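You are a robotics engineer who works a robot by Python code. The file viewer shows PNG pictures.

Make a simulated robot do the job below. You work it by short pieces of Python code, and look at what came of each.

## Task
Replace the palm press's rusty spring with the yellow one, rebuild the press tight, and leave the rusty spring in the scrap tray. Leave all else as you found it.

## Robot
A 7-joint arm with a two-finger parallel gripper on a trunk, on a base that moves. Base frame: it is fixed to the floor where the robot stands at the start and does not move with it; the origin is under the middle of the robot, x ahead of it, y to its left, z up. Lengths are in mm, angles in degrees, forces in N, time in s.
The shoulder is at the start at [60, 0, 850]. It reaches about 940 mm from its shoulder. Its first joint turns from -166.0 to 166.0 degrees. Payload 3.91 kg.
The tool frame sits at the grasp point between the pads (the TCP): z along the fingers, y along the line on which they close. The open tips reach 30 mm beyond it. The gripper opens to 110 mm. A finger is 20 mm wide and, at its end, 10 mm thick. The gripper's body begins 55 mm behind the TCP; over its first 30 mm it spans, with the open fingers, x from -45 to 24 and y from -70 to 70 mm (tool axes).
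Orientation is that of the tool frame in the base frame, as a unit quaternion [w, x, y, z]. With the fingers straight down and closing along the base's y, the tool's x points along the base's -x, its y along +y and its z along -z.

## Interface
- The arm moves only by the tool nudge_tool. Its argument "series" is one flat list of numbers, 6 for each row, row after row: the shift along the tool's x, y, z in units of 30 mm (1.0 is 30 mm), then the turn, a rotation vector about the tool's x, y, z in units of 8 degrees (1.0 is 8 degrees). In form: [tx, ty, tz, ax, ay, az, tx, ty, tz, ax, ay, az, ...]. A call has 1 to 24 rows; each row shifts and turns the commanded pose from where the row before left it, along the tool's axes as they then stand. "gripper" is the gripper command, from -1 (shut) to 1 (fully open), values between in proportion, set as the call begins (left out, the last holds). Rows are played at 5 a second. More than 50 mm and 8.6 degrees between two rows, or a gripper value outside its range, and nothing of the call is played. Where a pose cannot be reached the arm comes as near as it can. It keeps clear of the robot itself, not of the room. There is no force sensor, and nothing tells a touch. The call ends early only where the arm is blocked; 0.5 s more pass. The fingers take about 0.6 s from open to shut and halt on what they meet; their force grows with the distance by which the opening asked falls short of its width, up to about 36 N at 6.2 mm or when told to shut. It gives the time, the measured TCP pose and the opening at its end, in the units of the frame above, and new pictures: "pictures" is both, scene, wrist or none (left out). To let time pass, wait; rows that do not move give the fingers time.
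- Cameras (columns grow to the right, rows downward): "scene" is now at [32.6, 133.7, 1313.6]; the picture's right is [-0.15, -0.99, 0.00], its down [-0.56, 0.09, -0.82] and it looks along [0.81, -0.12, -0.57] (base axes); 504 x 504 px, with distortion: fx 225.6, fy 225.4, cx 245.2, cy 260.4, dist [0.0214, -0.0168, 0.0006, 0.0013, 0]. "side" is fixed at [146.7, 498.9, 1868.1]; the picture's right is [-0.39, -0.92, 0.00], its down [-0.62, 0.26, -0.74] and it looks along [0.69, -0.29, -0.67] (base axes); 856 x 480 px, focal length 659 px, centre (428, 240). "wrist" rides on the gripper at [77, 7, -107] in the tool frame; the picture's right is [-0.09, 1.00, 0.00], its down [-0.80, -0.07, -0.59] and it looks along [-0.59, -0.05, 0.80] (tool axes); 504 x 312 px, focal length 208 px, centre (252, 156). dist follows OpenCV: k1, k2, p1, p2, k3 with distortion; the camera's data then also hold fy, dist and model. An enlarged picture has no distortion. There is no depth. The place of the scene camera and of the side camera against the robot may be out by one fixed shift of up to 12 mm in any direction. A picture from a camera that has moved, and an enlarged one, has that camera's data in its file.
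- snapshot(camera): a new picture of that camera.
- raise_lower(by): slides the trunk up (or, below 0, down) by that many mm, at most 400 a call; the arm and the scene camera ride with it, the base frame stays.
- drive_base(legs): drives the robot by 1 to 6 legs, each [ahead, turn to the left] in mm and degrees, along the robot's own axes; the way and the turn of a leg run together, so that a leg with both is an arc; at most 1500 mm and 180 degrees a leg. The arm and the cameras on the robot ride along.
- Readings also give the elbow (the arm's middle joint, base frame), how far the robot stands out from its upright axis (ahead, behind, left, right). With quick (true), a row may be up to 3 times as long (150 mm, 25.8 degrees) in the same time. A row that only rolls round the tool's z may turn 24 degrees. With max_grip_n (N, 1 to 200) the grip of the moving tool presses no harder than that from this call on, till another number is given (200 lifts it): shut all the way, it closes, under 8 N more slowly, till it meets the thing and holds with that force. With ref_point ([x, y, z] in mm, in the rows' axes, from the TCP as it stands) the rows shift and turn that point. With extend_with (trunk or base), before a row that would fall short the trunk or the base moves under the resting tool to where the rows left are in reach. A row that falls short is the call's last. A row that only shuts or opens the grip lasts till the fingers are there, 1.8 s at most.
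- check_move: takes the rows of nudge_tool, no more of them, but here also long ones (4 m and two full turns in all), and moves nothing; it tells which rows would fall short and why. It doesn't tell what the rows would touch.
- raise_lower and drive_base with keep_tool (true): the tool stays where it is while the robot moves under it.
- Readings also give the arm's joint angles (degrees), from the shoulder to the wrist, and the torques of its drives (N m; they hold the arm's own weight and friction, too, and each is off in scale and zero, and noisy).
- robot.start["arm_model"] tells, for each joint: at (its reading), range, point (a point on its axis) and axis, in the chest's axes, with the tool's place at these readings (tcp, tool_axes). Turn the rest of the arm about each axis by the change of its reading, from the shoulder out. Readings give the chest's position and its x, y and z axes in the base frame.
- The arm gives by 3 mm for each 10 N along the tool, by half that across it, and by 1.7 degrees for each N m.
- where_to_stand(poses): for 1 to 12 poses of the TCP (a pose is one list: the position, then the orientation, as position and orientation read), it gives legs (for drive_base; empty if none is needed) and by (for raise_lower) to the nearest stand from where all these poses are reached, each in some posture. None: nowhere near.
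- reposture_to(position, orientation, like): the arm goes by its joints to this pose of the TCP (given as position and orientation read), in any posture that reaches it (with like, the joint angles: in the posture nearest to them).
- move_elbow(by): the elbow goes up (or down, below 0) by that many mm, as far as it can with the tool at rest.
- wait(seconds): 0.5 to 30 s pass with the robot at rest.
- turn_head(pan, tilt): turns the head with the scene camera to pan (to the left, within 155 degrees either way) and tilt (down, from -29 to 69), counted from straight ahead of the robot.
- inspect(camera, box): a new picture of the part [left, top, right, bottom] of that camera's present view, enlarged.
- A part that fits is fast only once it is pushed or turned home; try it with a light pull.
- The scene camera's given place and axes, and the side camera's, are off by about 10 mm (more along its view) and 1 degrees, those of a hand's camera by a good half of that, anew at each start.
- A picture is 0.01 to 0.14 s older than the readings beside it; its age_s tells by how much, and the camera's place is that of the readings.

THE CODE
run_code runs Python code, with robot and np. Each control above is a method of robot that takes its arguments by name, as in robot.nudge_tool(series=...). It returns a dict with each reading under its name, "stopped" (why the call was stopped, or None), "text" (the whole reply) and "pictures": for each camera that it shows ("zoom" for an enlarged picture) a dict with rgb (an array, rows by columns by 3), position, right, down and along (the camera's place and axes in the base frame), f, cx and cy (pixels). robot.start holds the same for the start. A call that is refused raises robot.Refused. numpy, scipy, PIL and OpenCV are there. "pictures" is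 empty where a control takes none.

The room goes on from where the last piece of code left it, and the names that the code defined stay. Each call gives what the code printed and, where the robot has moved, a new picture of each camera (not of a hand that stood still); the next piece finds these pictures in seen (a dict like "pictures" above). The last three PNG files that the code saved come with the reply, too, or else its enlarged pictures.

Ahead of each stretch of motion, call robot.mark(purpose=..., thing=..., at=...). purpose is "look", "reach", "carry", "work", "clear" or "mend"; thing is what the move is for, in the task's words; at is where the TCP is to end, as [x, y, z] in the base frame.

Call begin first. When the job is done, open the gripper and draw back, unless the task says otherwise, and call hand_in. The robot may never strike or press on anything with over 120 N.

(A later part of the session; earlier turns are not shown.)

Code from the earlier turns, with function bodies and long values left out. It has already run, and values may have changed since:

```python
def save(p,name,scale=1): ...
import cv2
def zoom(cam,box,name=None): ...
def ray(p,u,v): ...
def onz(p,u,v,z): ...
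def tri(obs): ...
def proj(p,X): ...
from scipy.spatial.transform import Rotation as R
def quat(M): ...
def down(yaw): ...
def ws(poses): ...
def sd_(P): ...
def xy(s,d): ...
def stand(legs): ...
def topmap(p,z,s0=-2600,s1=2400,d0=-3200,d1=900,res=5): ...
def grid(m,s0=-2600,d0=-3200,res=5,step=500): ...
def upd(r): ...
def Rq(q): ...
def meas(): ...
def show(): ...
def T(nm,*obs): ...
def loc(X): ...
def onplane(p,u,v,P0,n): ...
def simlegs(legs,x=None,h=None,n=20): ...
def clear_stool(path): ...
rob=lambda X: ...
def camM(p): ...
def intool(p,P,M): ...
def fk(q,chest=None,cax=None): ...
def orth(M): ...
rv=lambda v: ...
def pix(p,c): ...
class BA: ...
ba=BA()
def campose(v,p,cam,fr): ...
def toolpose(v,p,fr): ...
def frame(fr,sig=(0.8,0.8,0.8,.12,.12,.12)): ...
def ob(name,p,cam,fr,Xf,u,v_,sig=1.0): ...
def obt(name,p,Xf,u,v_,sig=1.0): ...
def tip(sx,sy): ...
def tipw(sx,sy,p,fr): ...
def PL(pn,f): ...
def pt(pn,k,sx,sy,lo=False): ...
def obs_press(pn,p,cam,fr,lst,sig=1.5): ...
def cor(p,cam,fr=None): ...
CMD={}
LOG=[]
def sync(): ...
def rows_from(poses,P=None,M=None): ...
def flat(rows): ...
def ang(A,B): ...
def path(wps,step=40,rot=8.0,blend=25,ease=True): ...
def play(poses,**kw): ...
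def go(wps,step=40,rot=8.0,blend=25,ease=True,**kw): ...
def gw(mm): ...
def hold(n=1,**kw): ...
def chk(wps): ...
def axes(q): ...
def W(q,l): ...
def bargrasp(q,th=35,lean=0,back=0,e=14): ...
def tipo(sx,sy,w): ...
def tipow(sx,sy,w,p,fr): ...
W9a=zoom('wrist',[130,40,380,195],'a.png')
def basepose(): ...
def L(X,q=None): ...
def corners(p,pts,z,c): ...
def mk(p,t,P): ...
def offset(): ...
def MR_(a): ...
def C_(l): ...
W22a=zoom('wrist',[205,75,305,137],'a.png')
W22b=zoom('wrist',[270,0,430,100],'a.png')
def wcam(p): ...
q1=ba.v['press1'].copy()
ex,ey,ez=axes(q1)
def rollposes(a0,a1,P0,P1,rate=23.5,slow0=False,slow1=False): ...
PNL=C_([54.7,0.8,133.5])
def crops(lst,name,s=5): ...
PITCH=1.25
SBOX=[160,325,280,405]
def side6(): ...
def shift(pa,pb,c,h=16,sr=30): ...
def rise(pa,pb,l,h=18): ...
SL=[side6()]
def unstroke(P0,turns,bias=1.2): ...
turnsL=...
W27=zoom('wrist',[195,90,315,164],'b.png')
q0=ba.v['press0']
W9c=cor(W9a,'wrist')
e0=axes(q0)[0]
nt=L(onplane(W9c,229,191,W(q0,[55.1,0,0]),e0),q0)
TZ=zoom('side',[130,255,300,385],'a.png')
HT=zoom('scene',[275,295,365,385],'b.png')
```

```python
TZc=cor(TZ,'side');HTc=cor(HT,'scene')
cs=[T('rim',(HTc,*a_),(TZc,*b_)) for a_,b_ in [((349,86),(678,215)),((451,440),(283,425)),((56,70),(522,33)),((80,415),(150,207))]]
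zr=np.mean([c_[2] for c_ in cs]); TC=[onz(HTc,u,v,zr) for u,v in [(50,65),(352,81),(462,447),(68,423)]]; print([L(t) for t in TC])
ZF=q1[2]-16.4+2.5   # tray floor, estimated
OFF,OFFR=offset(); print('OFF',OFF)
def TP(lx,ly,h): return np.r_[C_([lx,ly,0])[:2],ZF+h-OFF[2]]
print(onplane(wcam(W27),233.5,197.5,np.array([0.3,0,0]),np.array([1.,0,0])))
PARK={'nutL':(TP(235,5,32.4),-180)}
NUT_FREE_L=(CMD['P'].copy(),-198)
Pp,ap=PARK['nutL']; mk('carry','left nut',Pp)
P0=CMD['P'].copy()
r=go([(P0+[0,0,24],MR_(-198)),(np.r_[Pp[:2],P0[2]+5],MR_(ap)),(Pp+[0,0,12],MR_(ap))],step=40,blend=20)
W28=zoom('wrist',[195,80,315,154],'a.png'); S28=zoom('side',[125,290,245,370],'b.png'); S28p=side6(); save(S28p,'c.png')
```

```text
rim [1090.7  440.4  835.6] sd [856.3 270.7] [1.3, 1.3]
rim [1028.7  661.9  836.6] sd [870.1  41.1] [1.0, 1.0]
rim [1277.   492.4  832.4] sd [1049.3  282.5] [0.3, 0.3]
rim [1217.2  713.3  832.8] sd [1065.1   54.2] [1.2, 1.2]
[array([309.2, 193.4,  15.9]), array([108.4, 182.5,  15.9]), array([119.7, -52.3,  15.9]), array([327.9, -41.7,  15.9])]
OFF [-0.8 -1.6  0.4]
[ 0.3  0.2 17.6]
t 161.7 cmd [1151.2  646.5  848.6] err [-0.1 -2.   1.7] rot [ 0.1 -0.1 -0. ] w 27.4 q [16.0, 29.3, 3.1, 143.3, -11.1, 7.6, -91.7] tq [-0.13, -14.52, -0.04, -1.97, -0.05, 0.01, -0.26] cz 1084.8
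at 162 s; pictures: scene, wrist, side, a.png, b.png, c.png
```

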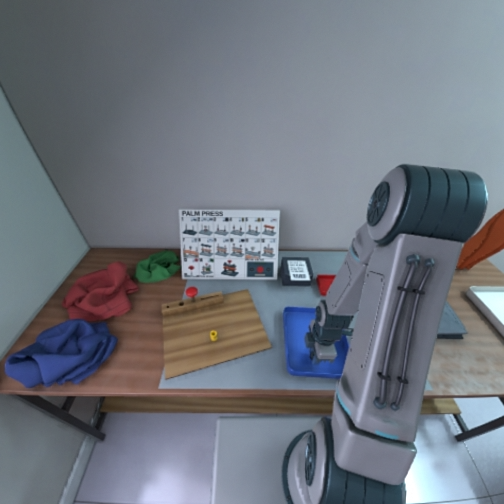

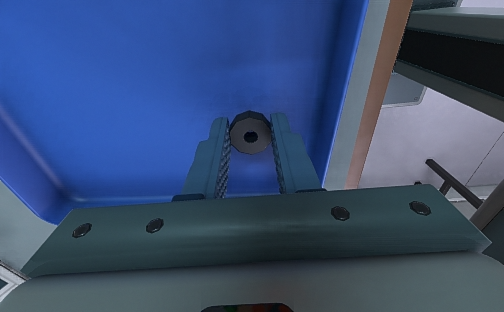

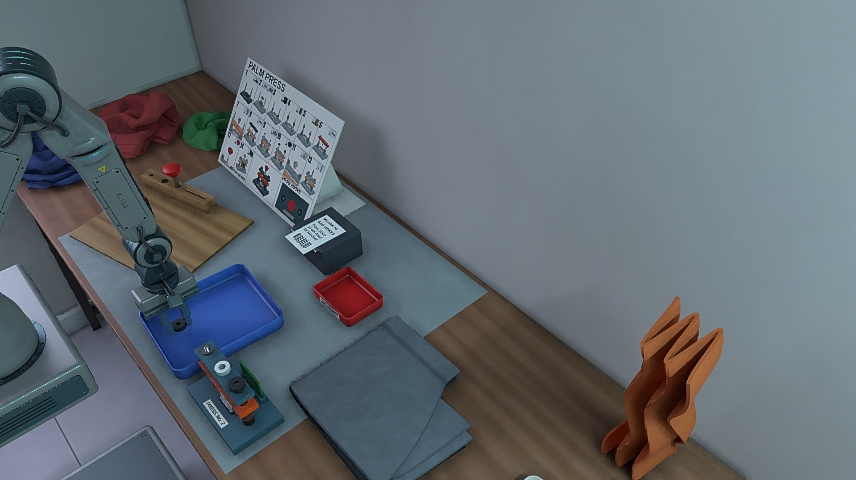

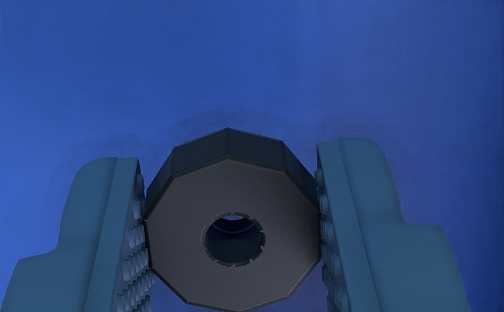

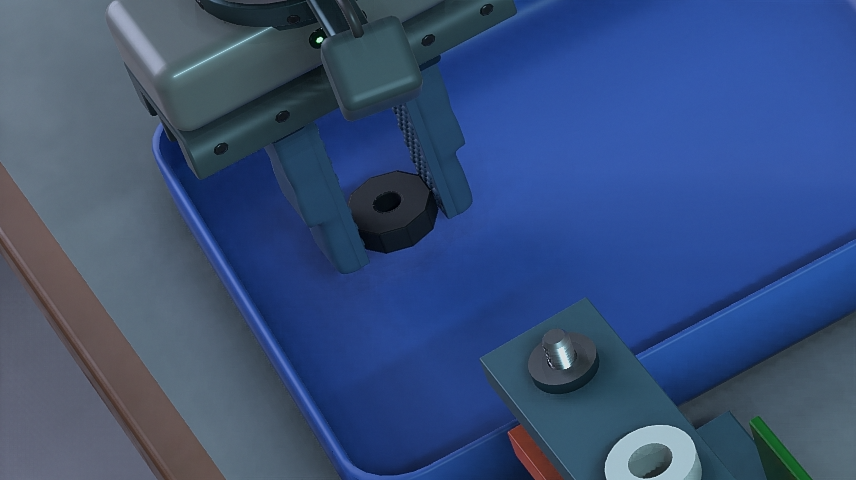

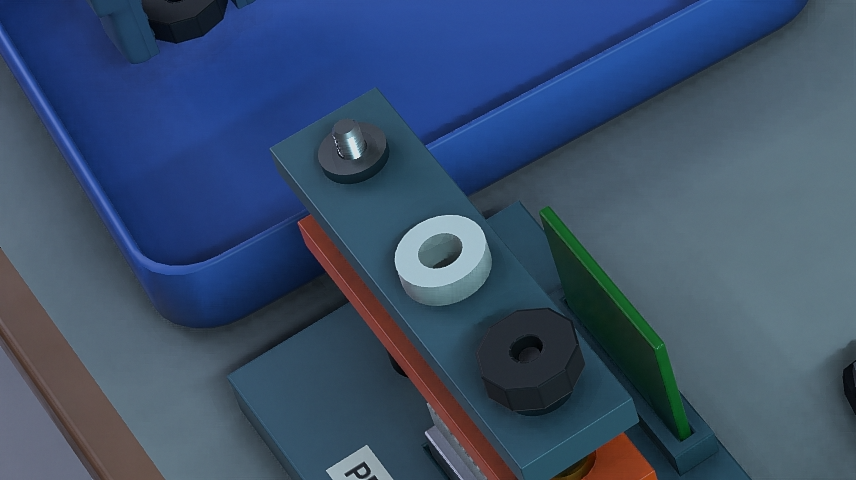

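```python
r=go([(Pp+[0,0,-1.0],MR_(ap))],step=5)
PARK['nutL']=(CMD['P'].copy(),ap)
S29=zoom('side',[125,290,245,370]); W29=zoom('wrist',[195,80,315,154])
mk('clear','left nut',Pp+[0,0,40])
r=hold(1,gripper=gw(40))
S30=zoom('side',[125,290,245,370]); W30=zoom('wrist',[195,80,315,154])
crops([(S29,(320,170,480,310),1.5),(S30,(320,170,480,310),1.5)],'a.png',3)
print('nut moved on release',shift(S29,S30,(396,222),16))
PWL=C_([54.7,0.8,98.8+30+0.6]); mk('reach','left washer',PWL)
r=go([(np.r_[Pp[:2],PWL[2]+10],MR_(-180)),(PWL+[0,0,34],MR_(-180)),(PWL+[0,0,18],MR_(-180))],step=40,blend=30,gripper=gw(34))
W31=zoom('wrist',[205,85,295,141],'b.png'); S31=side6(); save(S31,'c.png')
```

```text
t 162.8 cmd [1151.2  646.5  835.6] err [-1.5 -2.8  1.8] rot [ 0.1  0.  -0. ] w 27.4 q [14.9, 31.7, 2.0, 143.1, -11.3, 5.4, -91.2] tq [-0.88, -14.55, -0.23, -1.69, -0.12, -0.03, -0.13] cz 1084.7
t 163.6 cmd [1151.2  646.5  835.6] err [-1.6 -2.3  1.7] rot [ 0.1  0.  -0. ] w 40.5 q [14.9, 31.7, 2.0, 143.2, -11.3, 5.3, -91.1] tq [-0.28, -14.14, -0.12, -1.19, -0.09, 0.01, -0.21] cz 1084.7
nut moved on release (array([0.6, 4.1], dtype=float32), 0.9901256561279297)
t 165.8 cmd [979.3 592.  965.5] err [-1.1 -1.9  1.5] rot [ 0.1 -0.1 -0. ] w 34.2 q [42.5, 17.0, 1.8, 128.1, -0.9, 35.0, -129.3] tq [-0.86, -13.88, -0.3, -4.98, -0.12, -0.05, -0.11] cz 1085.2
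at 166 s; pictures: scene, wrist, side, a.png, b.png, c.png
```

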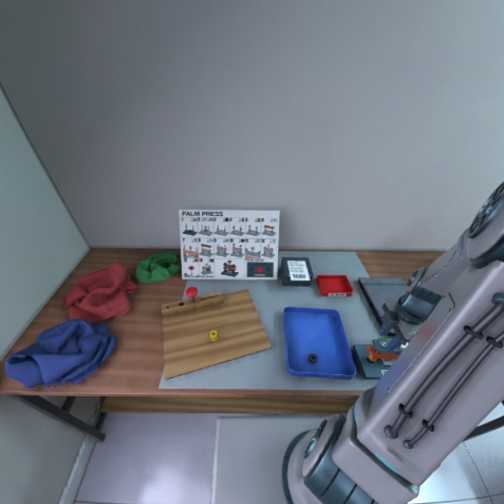

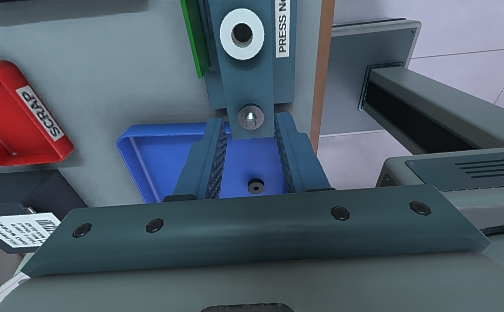

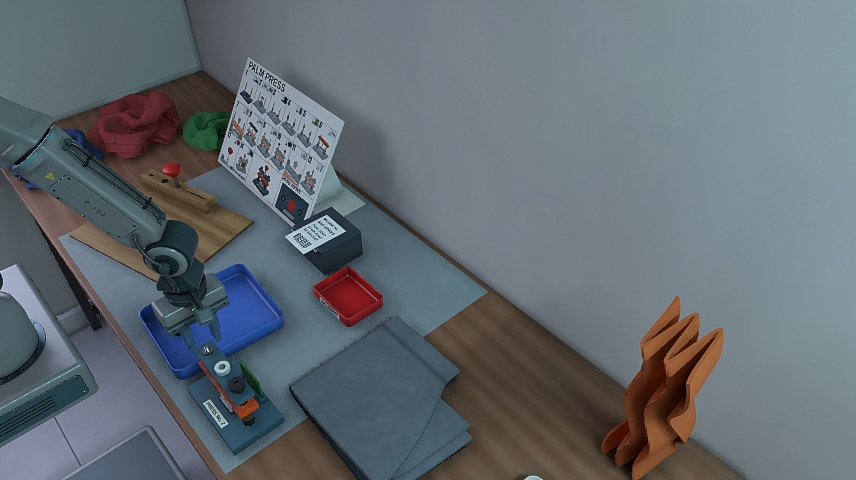

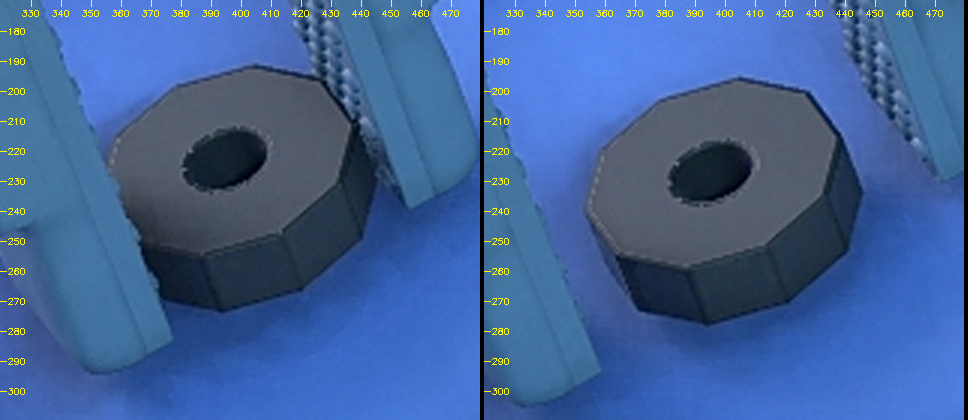

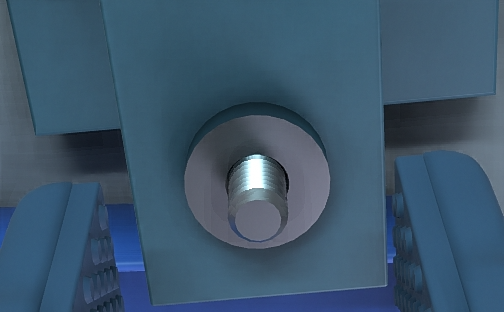

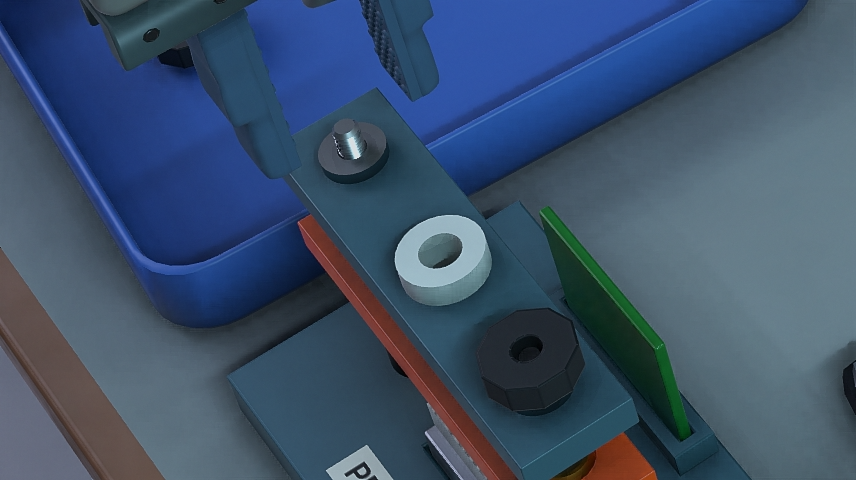

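```python
ba.par('postz',[114.]); ba.par('washz',[103.])
post=lambda sx,pn='press1': PL(pn,lambda v:[sx*v['nut'][0],0,v['postz'][0]])
wash=lambda sx,pn='press1': PL(pn,lambda v:[sx*v['nut'][0],0,v['washz'][0]])
obs_press('press1',W31,'wrist','w31',[('bar',1,1,0,153,305),('bar',1,-1,0,387,286),('base',1,1,0,36,135),('base',1,-1,0,496,94)],1.5)
ob('post31',W31,'wrist','w31',post(1),258,220,1.5); ob('wash31',W31,'wrist','w31',wash(1),257.5,182,1.5)
ob('post22',W22a,'wrist','w22',post(1),224,195,1.5)
ob('postS',S31,'side',None,post(1),344,126,2); ob('washS',S31,'side',None,wash(1),352,148,2)
obs_press('press1',S31,'side',None,[('bar',1,1,0,377,88)],2); obs_press('press1',S28p,'side',None,[('bar',1,-1,0,270,149)],2)
obt('t311',W31,tipo(1,-1,34.2),98,182,3);obt('t312',W31,tipo(1,1,34.2),396,157,3)
ba.solve()
for k in ('wrist','fing','press1','base','bar','plate','nut','postz','washz'): print(k,ba.v[k],ba.sig[k])
Pt,Mt=toolpose(ba.v,W31,'w31'); qq=ba.v['press1']
print('tool',L(Pt,qq),'cmd',L(CMD['P']+OFF),'washer in tool',Mt.T@(wash(1)(ba.v)-Pt))
```

```text
cost 44.8 n 357
  big press1sideNonebar-1-10 [-0.3  2.6]
wrist [-1.   1.2 10.6  0.3  0.9  0.4] [0.3 0.4 0.7 0.1 0.1 0.1]
fing [ 9.7 55.8 30. ] [0.1 0.2 0.3]
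press1 [926.4 573.6 818.5  19. ] [0.5 0.5 1.  0.1]
base [88.3 52.1 16.4] [0.2 0.2 0.6]
bar [75.9 17.8 98.8 87.4] [0.2 0.1 0.4 0.5]
plate [76.3 17.5 62.1 50.4] [0.2 0.2 0.5 0.7]
nut [ 55.1 117.3] [0.2 0.5]
postz [114.] [0.6]
washz [103.1] [0.7]
tool [ 55.1   0.8 149.3] cmd [ 54.7   0.8 147.4] washer in tool [ 0.1  0.7 46.2]
at 166 s; pictures: none, as the robot has not moved
```

```python
PWL=CMD['P']-0.6*ey+[0,0,-20.0]
r=go([(PWL,MR_(-180))],step=8,gripper=gw(29))
r=hold(1,gripper=-1)
W32=zoom('wrist',[205,90,295,146],'a.png')
Pp=TP(150,55,0); Pp[2]=831.7+0.3; mk('carry','left washer',Pp)
r=go([(PWL+[0,0,20],MR_(-180))],step=8)
W33=zoom('wrist',[205,90,295,146],'b.png'); S33=side6(); save(S33,'c.png')
```

```text
t 166.9 cmd [979.1 592.5 945.5] err [-1.  -0.6  3. ] rot [ 0.1 -0.1 -0.2] w 29.3 q [42.5, 19.4, 1.7, 129.0, -1.1, 31.7, -129.2] tq [-0.29, -13.26, 0.45, -4.54, -0.03, 0.19, -0.19] cz 1085.2
t 167.4 cmd [979.1 592.5 945.5] err [-0.9 -0.5  3. ] rot [ 0.1 -0.1 -0. ] w 18.8 q [42.5, 19.4, 1.7, 129.0, -1.1, 31.7, -129.2] tq [0.23, -13.91, 0.16, -4.62, -0.08, 0.04, -0.22] cz 1085.2
t 168.7 cmd [979.1 592.5 965.5] err [-0.  -1.   3.2] rot [ 0.  -0.1 -0.2] w 18.8 q [42.7, 16.8, 1.9, 128.2, -0.9, 35.1, -129.4] tq [-0.57, -13.45, 0.26, -5.11, -0.05, 0.0, -0.18] cz 1085.2
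at 169 s; pictures: scene, wrist, side, a.png, b.png, c.png
```

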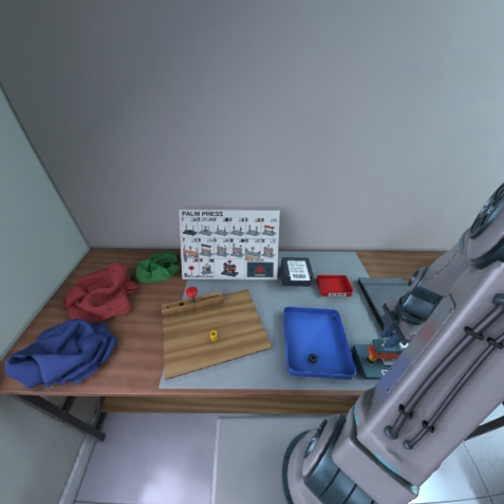

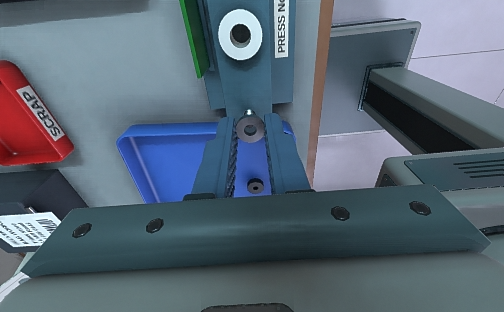

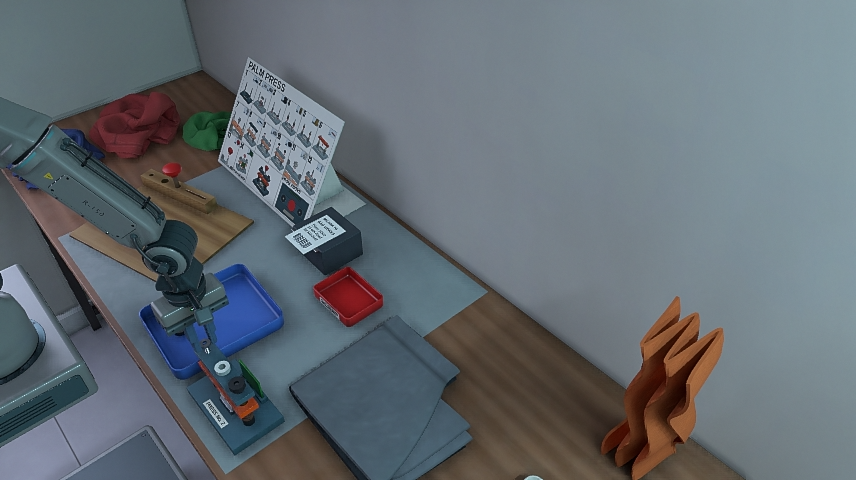

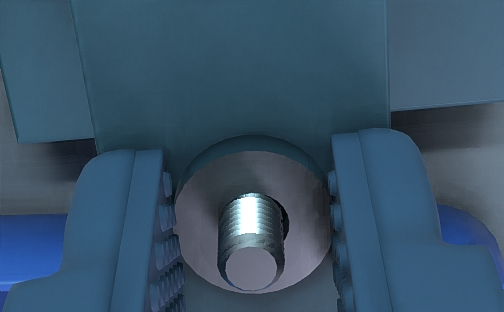

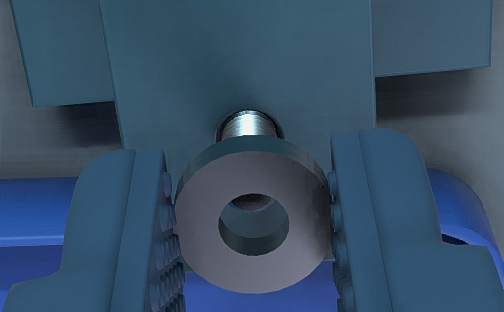

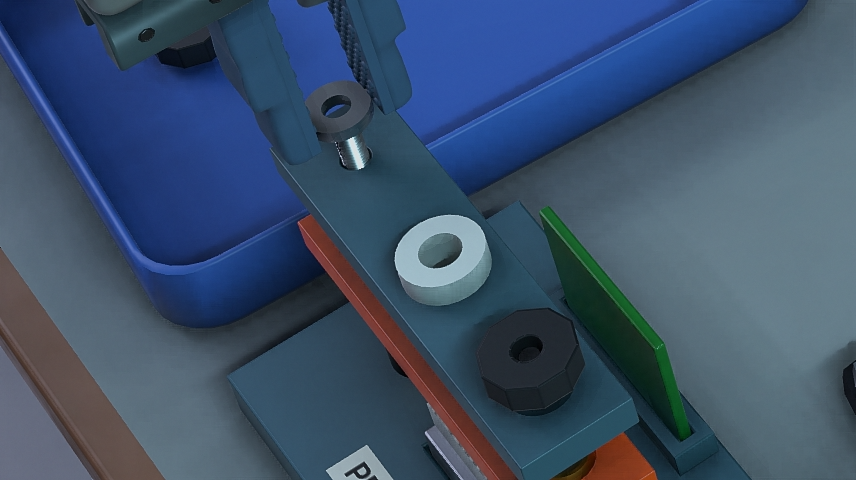

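```python
def intoolx(p,u,v,x=0.): return onplane(wcam(p),u,v,np.array([x,0,0]),np.array([1.,0,0]))
print('washer top in tool',intoolx(W33,253.5,225),'post tip at grip',intoolx(W32,251,269))
def recent(n=6):
    E=[];last=None
    for l in LOG[::-1]:
        if last is None or np.linalg.norm(l[1]-last[1])>0.01 or ang(l[2],last[2])>0.01: E.append(l[3])
        last=l
        if len(E)>=n: break
    return np.mean(E,0)
Pp[2]=831.2
r=go([(np.r_[Pp[:2],CMD['P'][2]+4],None),(Pp+[0,0,10],None)],step=40,blend=40)
r=go([(Pp,None)],step=5)
PARK['washL']=(CMD['P'].copy(),-180)
SB2=[150,285,270,365]
S34=zoom('side',SB2); W34=zoom('wrist',[205,90,295,146])
mk('clear','left washer',Pp+[0,0,40])
r=hold(1,gripper=gw(32))
S35=zoom('side',SB2); W35=zoom('wrist',[205,90,295,146],'a.png')
print('washer moved on release',shift(W34,W35,(253,225),45))
OFF=recent(); print('OFF',OFF)
PNR=C_([-55.1,0,133.8]); mk('reach','right nut',PNR)
Pa=np.r_[Pp[:2],PNR[2]+25]; Pb=PNR+[0,0,30]
# rise, then cross to the right nut while winding the wrist
up=path([(Pa,MR_(-180))],step=40)[:-1]
n=15; poses=list(up); P0=up[-1][0]
for i in range(1,n+1):
    t=i/n; s=t*t*(3-2*t); poses.append((P0+(Pb-P0)*s+np.array([0,0,22*np.sin(np.pi*t)**0.7]),MR_(-180+342*t)))
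try: print(robot.check_move(series=flat(rows_from(poses)))['text'])
except Exception as e: print(e)
```

```text
washer top in tool [ 0.   0.  26.8] post tip at grip [ 0.  -0.4 16.4]
t 170.4 cmd [1087.   571.6  841.2] err [ 1.1 -1.   3.1] rot [ 0.1 -0.1 -0.2] w 18.8 q [26.5, 34.5, 2.9, 130.3, -6.0, 15.4, -107.5] tq [-0.5, -17.52, -0.05, -2.64, -0.13, 0.0, -0.17] cz 1085.2
t 171.4 cmd [1087.   571.6  831.2] err [ 0.3 -2.   2.6] rot [ 0.1 -0.1 -0. ] w 18.8 q [26.5, 36.1, 2.6, 130.2, -6.4, 13.8, -107.4] tq [-0.41, -16.45, 0.02, -2.06, -0.07, -0.05, -0.14] cz 1085.2
t 171.9 cmd [1087.   571.6  831.2] err [ 0.2 -2.1  2.4] rot [ 0.1 -0.1 -0.2] w 31.7 q [26.5, 36.2, 2.6, 130.2, -6.4, 13.8, -107.4] tq [-0.37, -16.66, 0.2, -2.56, -0.1, 0.04, -0.2] cz 1085.2
washer moved on release (array([-0.1, -0.1], dtype=float32), 0.9774274826049805)
OFF [-0.4 -1.5  2.5]
every row is in reach
at 172 s; pictures: scene, wrist, side, a.png
```

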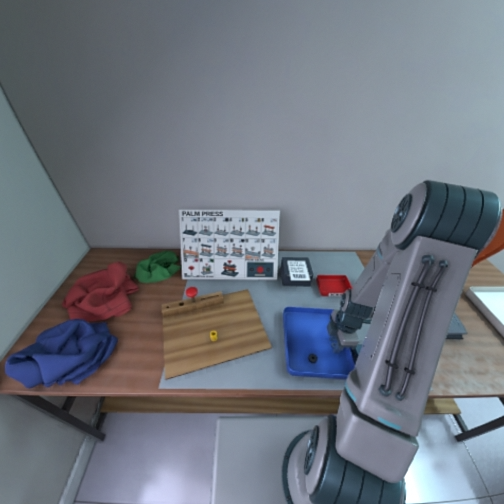

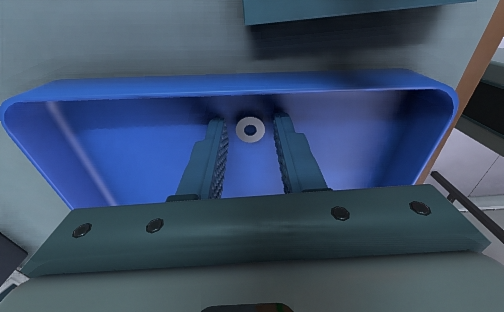

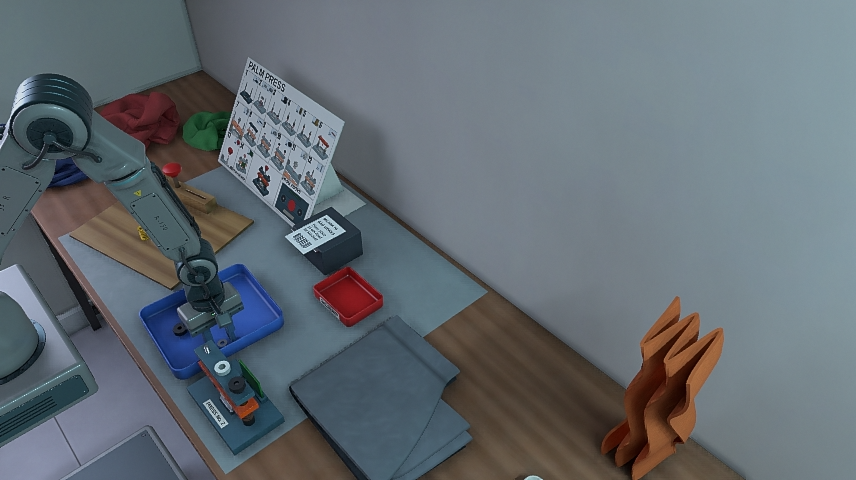

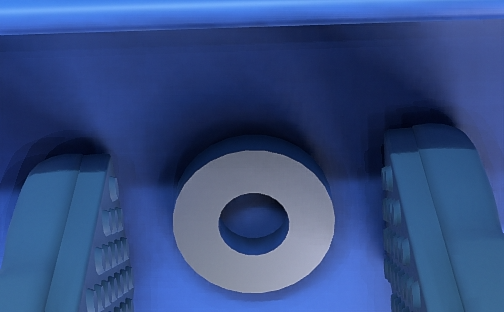

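```python
r=play(poses,gripper=gw(40))
W36=zoom('wrist',[205,85,295,141],'a.png'); W36f=robot.snapshot(camera='wrist')['pictures']['wrist']
```

```text
Traceback (most recent call last):
  File "code62", line 1, in <module>
    r=play(poses,gripper=gw(40))
  File "code28", line 43, in play
    r=upd(robot.nudge_tool(series=flat(rows_from(ch)),**k))
          ~~~~~~~~~~~~~~~~^^^^^^^^^^^^^^^^^^^^^^^^^^^^^^^^
Refused: row 5 steps farther than a row can; nothing moved
at 172 s; pictures: scene, wrist, side
```

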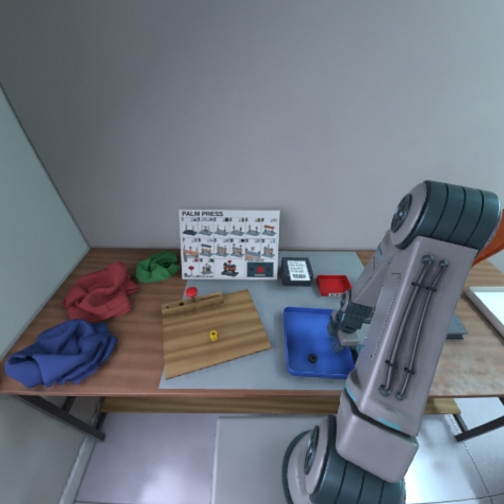

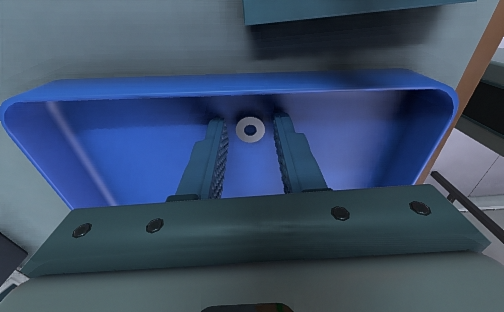

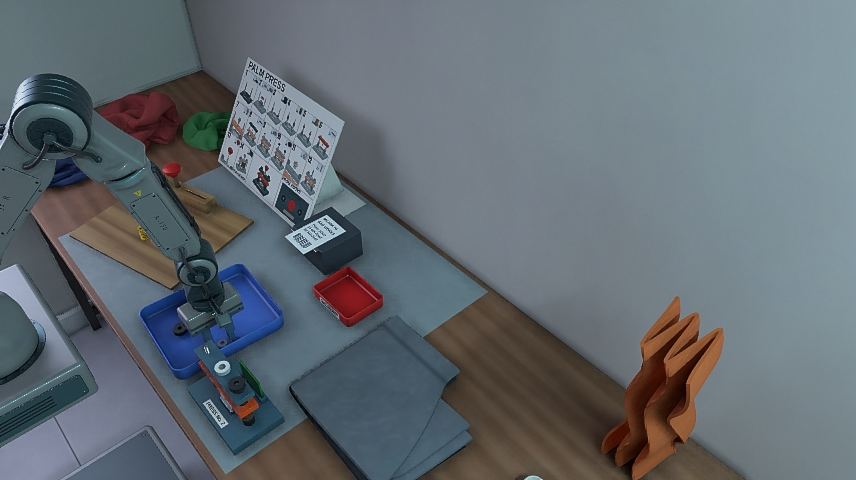

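```python
r=play(poses,gripper=gw(40),quick=True)
W36=zoom('wrist',[205,85,295,141],'a.png'); W36f=robot.snapshot(camera='wrist')['pictures']['wrist']
```

```text
t 176.1 cmd [874.8 557.  979.8] err [-2.2 -1.1  2.9] rot [ 0.3 -0.1 -0.3] w 39.8 q [2.0, 44.8, -68.5, 112.6, 49.5, 59.4, 159.1] tq [-0.2, -16.57, -6.17, -5.24, -0.19, -0.07, -0.21] cz 1085.0
at 176 s; pictures: scene, wrist, side, a.png
```

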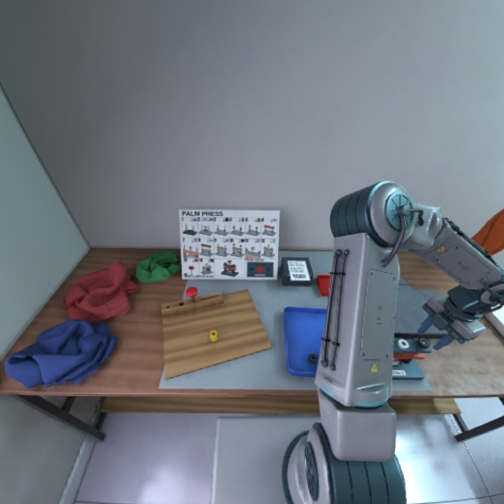

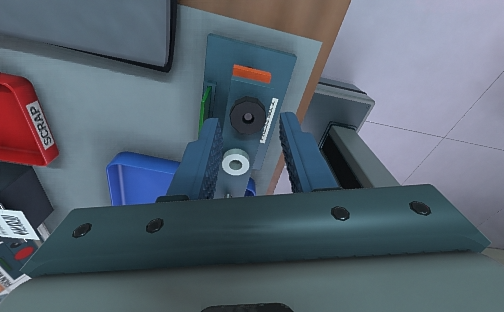

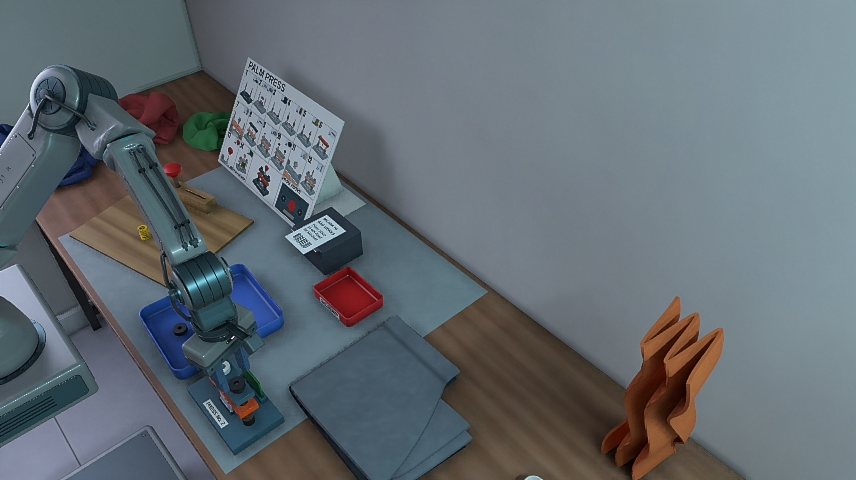

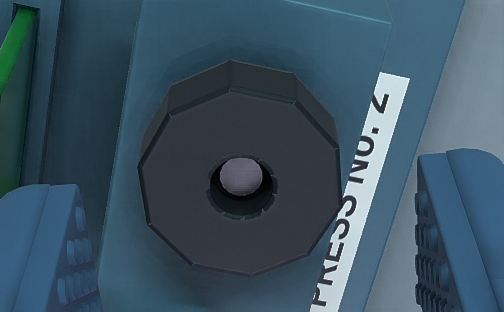

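```python
W36b=zoom('wrist',[190,25,330,112],'a.png'); W36c=zoom('wrist',[195,140,279,192],'b.png')
print(onz(wcam(W36),241.5,188,46.5),onz(wcam(W36),241.5,188,48.5))
```

```text
[-0.7 -1.5 46.5] [-1.6 -1.6 48.5]
at 176 s; pictures: a.png, b.png
```

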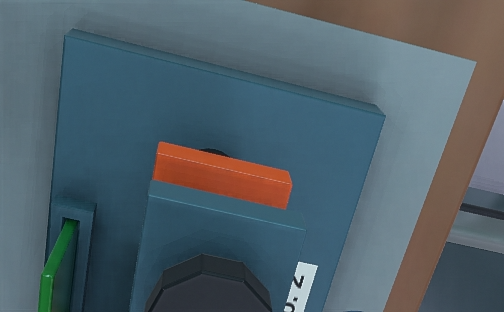

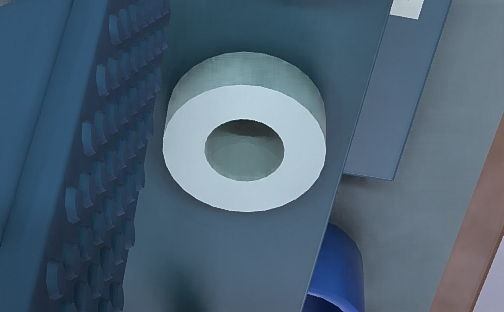

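```python
ba.par('gbz',[107.])
gb=PL('press1',lambda v:[0,0,v['gbz'][0]])
obs_press('press1',W36,'wrist','w36',[('nut',-1,0,0,241.5,188),('bar',-1,-1,0,392,21)],1.5)
obs_press('press1',W36b,'wrist','w36',[('base',-1,1,0,65,37),('base',-1,-1,0,386,115),('bar',-1,1,0,149,195),('plate',-1,1,0,157,153),('plate',-1,-1,0,292,184)],1.5)
obs_press('press1',W36c,'wrist','w36',[('base',1,-1,0,393,181)],1.5)
ob('gb36',W36c,'wrist','w36',gb,244.5,151,1.5); ob('gb22',W22b,'wrist','w22',gb,122,191,1.5); ob('gbS',S31,'side',None,gb,440,250,2)
ob('post36',W36,'wrist','w36',post(-1),240.5,177,1.5)
ba.solve()
for k in ('wrist','press1','base','bar','plate','nut','postz','gbz'): print(k,ba.v[k],ba.sig[k])
Pt,Mt=toolpose(ba.v,W36,'w36'); qq=ba.v['press1']; lt=L(Pt,qq)
print('tool',lt,'cmd',L(CMD['P']+OFF),'rot',np.degrees(R.from_matrix(Mt@CMD['M'].T).as_rotvec()))
```

```text
cost 49.9 n 387
  big press1sideNonebar-1-10 [-0.2  2.8]
wrist [-0.9  1.3 10.7  0.4  0.8  0.4] [0.3 0.3 0.6 0.1 0.1 0.1]
press1 [926.3 573.6 818.7  19. ] [0.4 0.4 0.9 0.1]
base [88.3 52.1 16.4] [0.2 0.2 0.6]
bar [76.  17.8 98.7 87.4] [0.2 0.1 0.4 0.5]
plate [76.2 17.6 62.4 50.5] [0.2 0.2 0.5 0.7]
nut [ 55.1 117.4] [0.2 0.5]
postz [114.2] [0.5]
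gbz [107.6] [0.6]
tool [-56.6  -1.2 164.6] cmd [-55.1   0.  163.8] rot [ 0.2 -0.1 -0.4]
at 176 s; pictures: none, as the robot has not moved
```

```python
q1=ba.v['press1'].copy(); ex,ey,ez=axes(q1)
PNR=CMD['P']+1.0*ex+1.0*ey+[0,0,-29.6]
r=go([(PNR,MR_(162))],step=14)
r=hold(1,gripper=-1)
SBOX=[165,345,285,425]
SR0=side6(); W37=zoom('wrist',[195,90,315,164],'a.png')
mk('work','right nut',PNR)
r=play(rollposes(162,-198,PNR,PNR+[0,0,PITCH],slow0=True))
turnsR=1.0; SR=[side6()]; save(SR[0],'b.png'); W38=zoom('wrist',[195,90,315,164],'c.png')
print(rise(SR0,SR[0],[-55.1,0,117.4]), 'press moved',shift(SR0,SR[0],proj(cor(SR0,'side'),W(q1,[-88.3,52,0]))[0],14))
```

```text
t 177.3 cmd [876.1 556.3 950.2] err [-1.5 -1.6  2.2] rot [ 0.1 -0.1 -0.1] w 39.8 q [3.8, 46.9, -65.0, 113.7, 52.6, 56.4, 157.0] tq [-0.28, -16.57, -6.17, -3.96, 0.02, -0.05, -0.25] cz 1085.0
t 177.9 cmd [876.1 556.3 950.2] err [-1.6 -1.5  2.3] rot [ 0.1 -0.1 -0.1] w 26.6 q [3.8, 46.9, -65.0, 113.7, 52.6, 56.3, 157.0] tq [-0.28, -16.69, -6.48, -3.97, 0.1, -0.11, -0.21] cz 1085.0
t 181.9 cmd [876.1 556.3 951.4] err [-0.5 -0.3  3.2] rot [0.  0.  0.1] w 26.0 q [67.9, 28.4, 20.2, 113.9, -14.8, 40.1, -146.1] tq [0.24, -17.0, 1.81, -6.42, -0.25, -0.59, -0.12] cz 1084.7
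(0.93, array([-0.8, -1.9], dtype=float32), 0.93) press moved (array([-0.,  0.], dtype=float32), 0.9993935823440552)
at 182 s; pictures: scene, wrist, side, a.png, b.png, c.png
```

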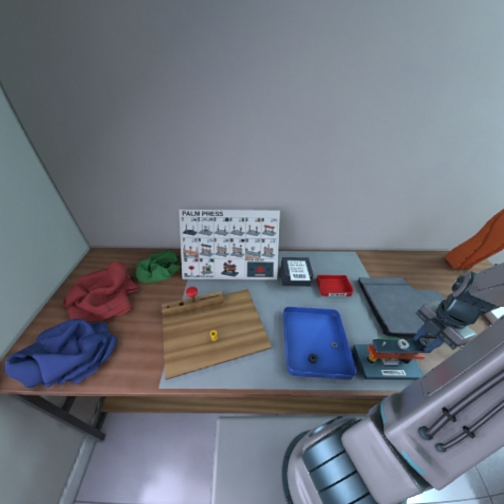

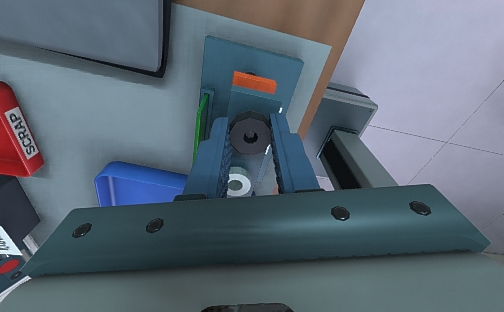

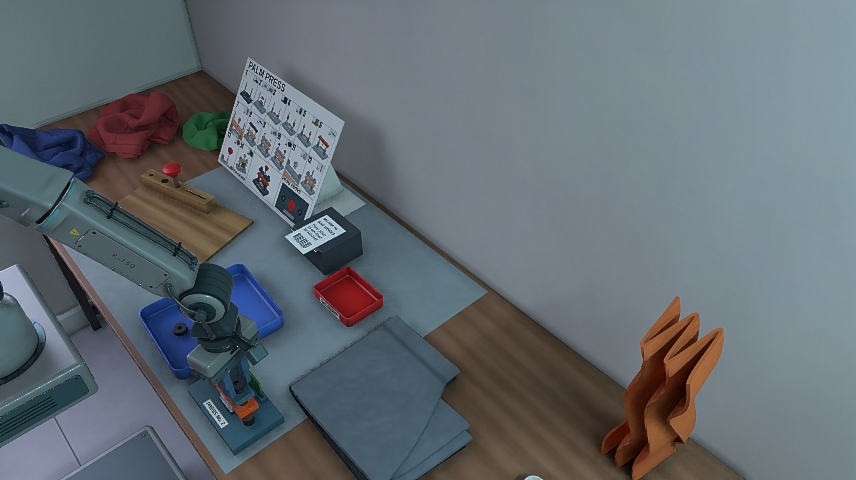

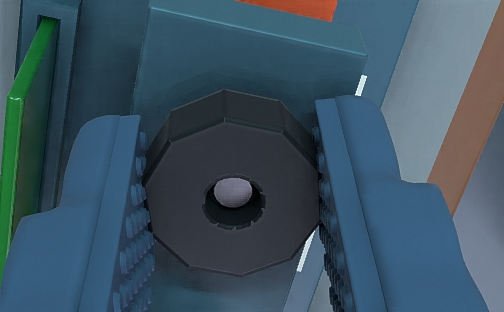

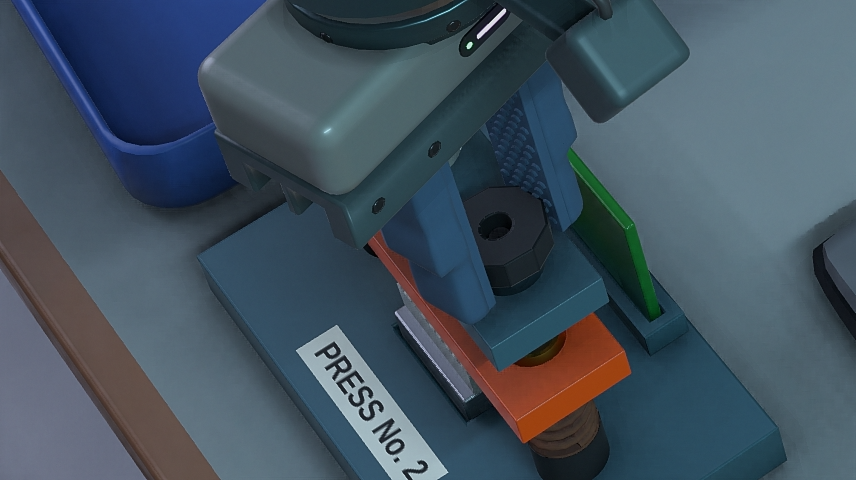

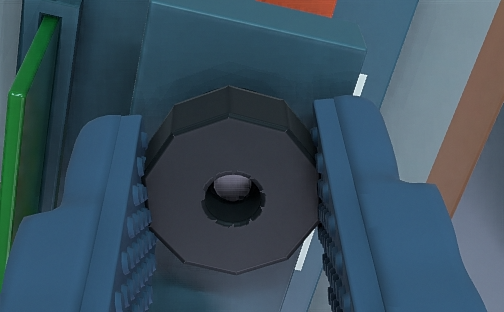

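```python
while turnsR<4.5:
    turnsR=unstroke(PNR,turnsR); SR.append(side6())
    rs=rise(SR[-2],SR[-1],[-55.1,0,117.4+(turnsR-1)*PITCH]); print('TURNS',turnsR,rs)
    if rs[0]>1.8 or rs[2]<0.8: break
save(SR[-1],'a.png'); W39=zoom('wrist',[195,90,315,164],'b.png')
```

```text
t 182.9 cmd [876.1 556.3 951.4] err [-1.5 -1.6  1.7] rot [-0.1 -0.  -0.2] w 36.3 q [67.9, 28.4, 20.1, 113.8, -14.6, 40.1, -146.0] tq [0.09, -16.85, 1.4, -5.15, 0.03, 0.0, -0.19] cz 1084.7
t 186.9 cmd [876.1 556.3 951.4] err [-1.  -0.9  2.2] rot [-0.3 -0.2 -0.1] w 36.3 q [3.7, 46.7, -65.2, 113.9, 53.0, 56.2, 156.6] tq [0.03, -16.95, -6.04, -4.44, -0.18, -0.02, -0.23] cz 1085.4
t 187.4 cmd [876.1 556.3 951.4] err [-1.2 -0.7  2.3] rot [-0.2 -0.2 -0.1] w 25.5 q [3.7, 46.7, -65.2, 113.9, 53.0, 56.2, 156.6] tq [-0.35, -17.36, -6.21, -4.22, 0.03, -0.03, -0.21] cz 1085.4
t 191.2 cmd [876.1 556.3 953.9] err [-1.2 -0.1  0.8] rot [ 0.   0.  -0.1] w 25.9 q [66.3, 27.8, 18.2, 114.0, -13.2, 40.0, -147.1] tq [-0.88, -19.09, 2.81, -6.46, 0.14, 0.41, -0.19] cz 1084.8
TURNS 2.0 (1.21, array([-0.9, -2.5], dtype=float32), 0.98)
t 192.0 cmd [876.1 556.3 953.9] err [-0.5 -1.5  4.6] rot [ 0.1  0.1 -0.1] w 35.9 q [66.4, 27.7, 18.3, 113.8, -13.1, 40.3, -147.4] tq [-0.3, -16.1, 1.63, -5.25, -0.15, 0.05, -0.12] cz 1084.8
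t 195.8 cmd [876.1 556.3 952.7] err [-0.2 -0.9  2.7] rot [-0.3  0.  -0.3] w 35.9 q [3.2, 46.8, -65.9, 113.9, 53.1, 56.6, 156.8] tq [-0.23, -16.58, -6.34, -4.36, -0.13, -0.02, -0.21] cz 1084.3
t 196.3 cmd [876.1 556.3 952.7] err [-0.3 -0.6  2.4] rot [-0.2 -0.1 -0.3] w 25.5 q [3.2, 46.8, -65.9, 113.9, 53.1, 56.6, 156.8] tq [-0.42, -17.12, -5.9, -4.33, 0.08, 0.03, -0.21] cz 1084.3
t 200.2 cmd [876.1 556.3 955.1] err [-1.7 -0.7  1.4] rot [-0.   0.1 -0.2] w 25.5 q [67.3, 27.8, 19.3, 113.9, -13.8, 40.4, -146.6] tq [-0.18, -21.09, 2.21, -8.54, -0.09, -0.33, -0.19] cz 1084.2
TURNS 3.0 (1.17, array([-0.9, -2.4], dtype=float32), 0.99)
t 201.0 cmd [876.1 556.3 955.1] err [-1.3 -1.7  5.5] rot [-0.1  0.1 -0.2] w 35.6 q [67.4, 27.6, 19.5, 113.7, -13.6, 40.8, -146.8] tq [-0.55, -16.22, 1.11, -5.2, -0.06, 0.06, -0.11] cz 1084.3
t 205.4 cmd [876.1 556.3 953.9] err [-1.1 -1.5  3.2] rot [0. 0. 0.] w 35.6 q [3.0, 46.7, -66.2, 114.0, 52.8, 56.8, 156.7] tq [-0.3, -17.24, -6.56, -4.5, -0.01, -0.07, -0.18] cz 1084.2
t 206.0 cmd [876.1 556.3 953.9] err [-1.  -1.7  3.3] rot [-0.1 -0.   0. ] w 25.8 q [3.0, 46.7, -66.2, 114.0, 52.8, 56.7, 156.7] tq [-0.05, -16.75, -6.74, -3.57, -0.18, -0.05, -0.21] cz 1084.2
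t 209.8 cmd [876.1 556.3 956.4] err [-1.1 -0.8  2.1] rot [-0.1 -0.3 -0.1] w 25.8 q [67.3, 27.6, 19.3, 113.8, -13.2, 40.8, -147.3] tq [0.99, -19.89, 1.2, -7.74, -0.37, -0.46, -0.25] cz 1084.1
TURNS 4.0 (1.2, array([-0.8, -2.5], dtype=float32), 0.99)
t 210.4 cmd [876.1 556.3 956.4] err [-0.9 -0.8  4.8] rot [-0.  -0.3  0.1] w 35.9 q [67.4, 27.5, 19.3, 113.5, -13.2, 41.0, -147.6] tq [-0.62, -16.49, 1.38, -5.63, 0.02, 0.15, -0.06] cz 1084.3
t 214.2 cmd [876.1 556.3 955.2] err [-1.3 -1.   2.1] rot [-0.2 -0.2 -0.4] w 35.9 q [3.4, 46.6, -65.7, 113.7, 52.6, 56.8, 157.3] tq [-0.04, -16.06, -6.99, -4.69, -0.07, 0.0, -0.23] cz 1085.5
t 214.8 cmd [876.1 556.3 955.2] err [-1.4 -0.6  2.1] rot [-0.1 -0.1 -0.4] w 25.8 q [3.4, 46.5, -65.7, 113.7, 52.5, 56.7, 157.3] tq [-0.45, -16.65, -6.14, -4.72, -0.02, 0.07, -0.1] cz 1085.5
t 218.6 cmd [876.1 556.3 957.6] err [-1.8 -0.7  4.1] rot [-0.1  0.2  0.1] w 25.8 q [65.9, 27.1, 17.7, 113.7, -12.5, 40.8, -147.9] tq [-0.46, -16.82, 1.31, -5.75, 0.0, 0.11, -0.12] cz 1085.0
TURNS 5.0 (4.29, array([-2.4, -9.2], dtype=float32), 0.99)
at 219 s; pictures: scene, wrist, side, a.png, b.png
```

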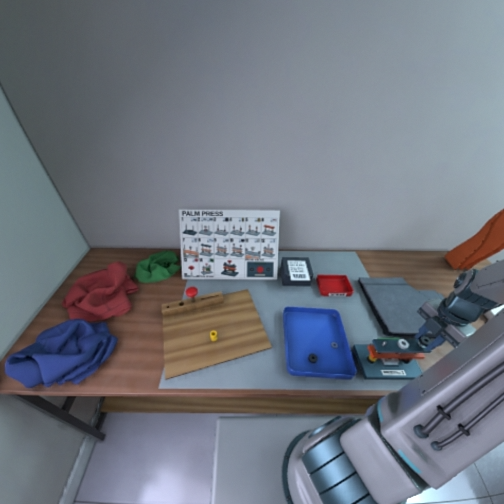

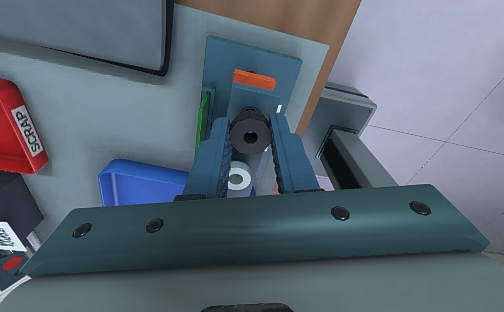

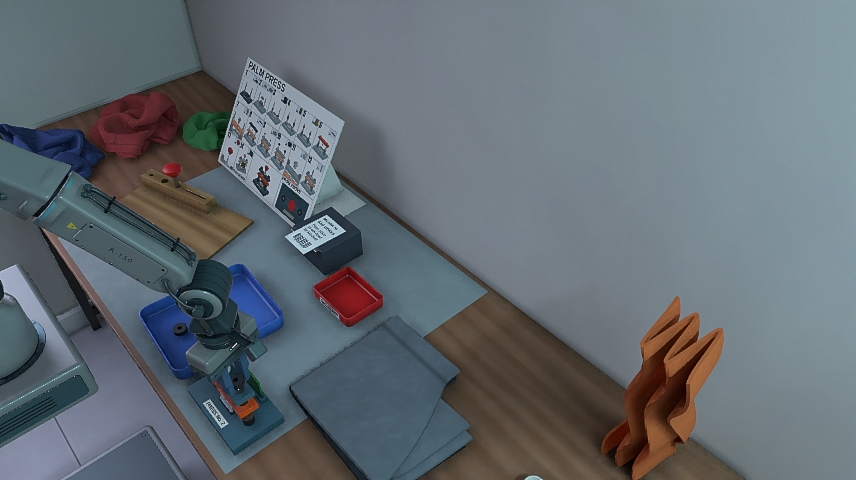

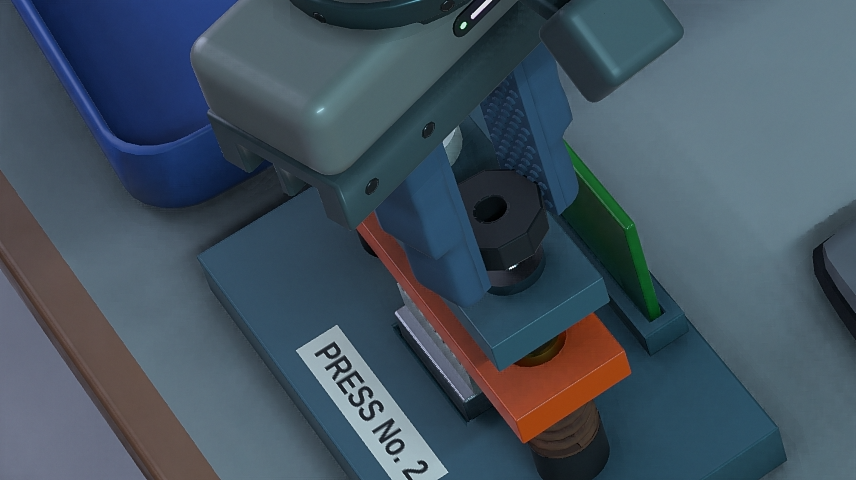

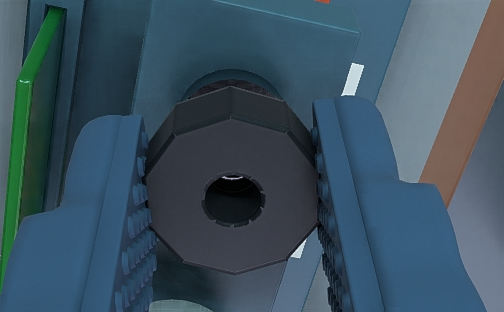

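```python
NUT_FREE_R=(CMD['P'].copy(),-198)
Pp=TP(198,55,0); Pp[2]=832.0; mk('carry','right nut',Pp)
P0=CMD['P'].copy()
r=go([(P0+[0,0,26],MR_(-198)),(np.r_[Pp[:2],P0[2]+22],MR_(-180)),(Pp+[0,0,10],MR_(-180))],step=42,blend=18)
r=go([(Pp,None)],step=5)
PARK['nutR']=(CMD['P'].copy(),-180)
W40=zoom('wrist',[195,90,315,164])
mk('clear','right nut',Pp+[0,0,40])
r=hold(1,gripper=gw(40))
W41=zoom('wrist',[195,90,315,164],'a.png'); print('moved',shift(W40,W41,(234,199),40))
PWR=PNR+[0,0,-5.5]; mk('reach','right washer',PWR)
r=go([(np.r_[Pp[:2],PWR[2]+32],None),(PWR+[0,0,34],None),(PWR+[0,0,20],None)],step=42,blend=40,gripper=gw(34))
W42=zoom('wrist',[200,70,300,132],'b.png'); S42=side6(); save(S42,'c.png')
```

```text
t 221.6 cmd [1131.9  587.4  842. ] err [-2.7 -1.1  3.4] rot [0.1 0.  0.1] w 25.8 q [26.0, 33.6, 9.8, 133.5, -22.6, 14.3, -85.2] tq [0.02, -16.57, 1.19, -2.23, 0.02, 0.18, -0.25] cz 1085.0
t 222.5 cmd [1131.9  587.4  832. ] err [-1.  -1.6  2.7] rot [0.  0.  0.2] w 25.8 q [25.0, 35.4, 8.7, 133.2, -23.2, 12.8, -84.6] tq [-0.44, -16.03, 0.63, -2.46, -0.11, -0.01, -0.09] cz 1085.0
t 223.1 cmd [1131.9  587.4  832. ] err [-1.  -1.8  2.6] rot [ 0.   0.  -0.2] w 39.7 q [24.9, 35.4, 8.6, 133.1, -23.1, 12.8, -84.4] tq [0.13, -16.21, 1.12, -2.54, -0.1, 0.17, -0.19] cz 1085.0
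moved (array([ 1. , -0.8], dtype=float32), 0.987217903137207)
t 226.4 cmd [876.1 556.3 964.7] err [-0.7 -0.4  2.9] rot [ 0.   0.  -0.2] w 33.9 q [64.5, 26.4, 16.0, 113.4, -10.7, 41.5, -131.3] tq [-0.2, -17.34, 1.01, -5.56, -0.08, 0.07, -0.15] cz 1085.0
at 226 s; pictures: scene, wrist, side, a.png, b.png, c.png
```

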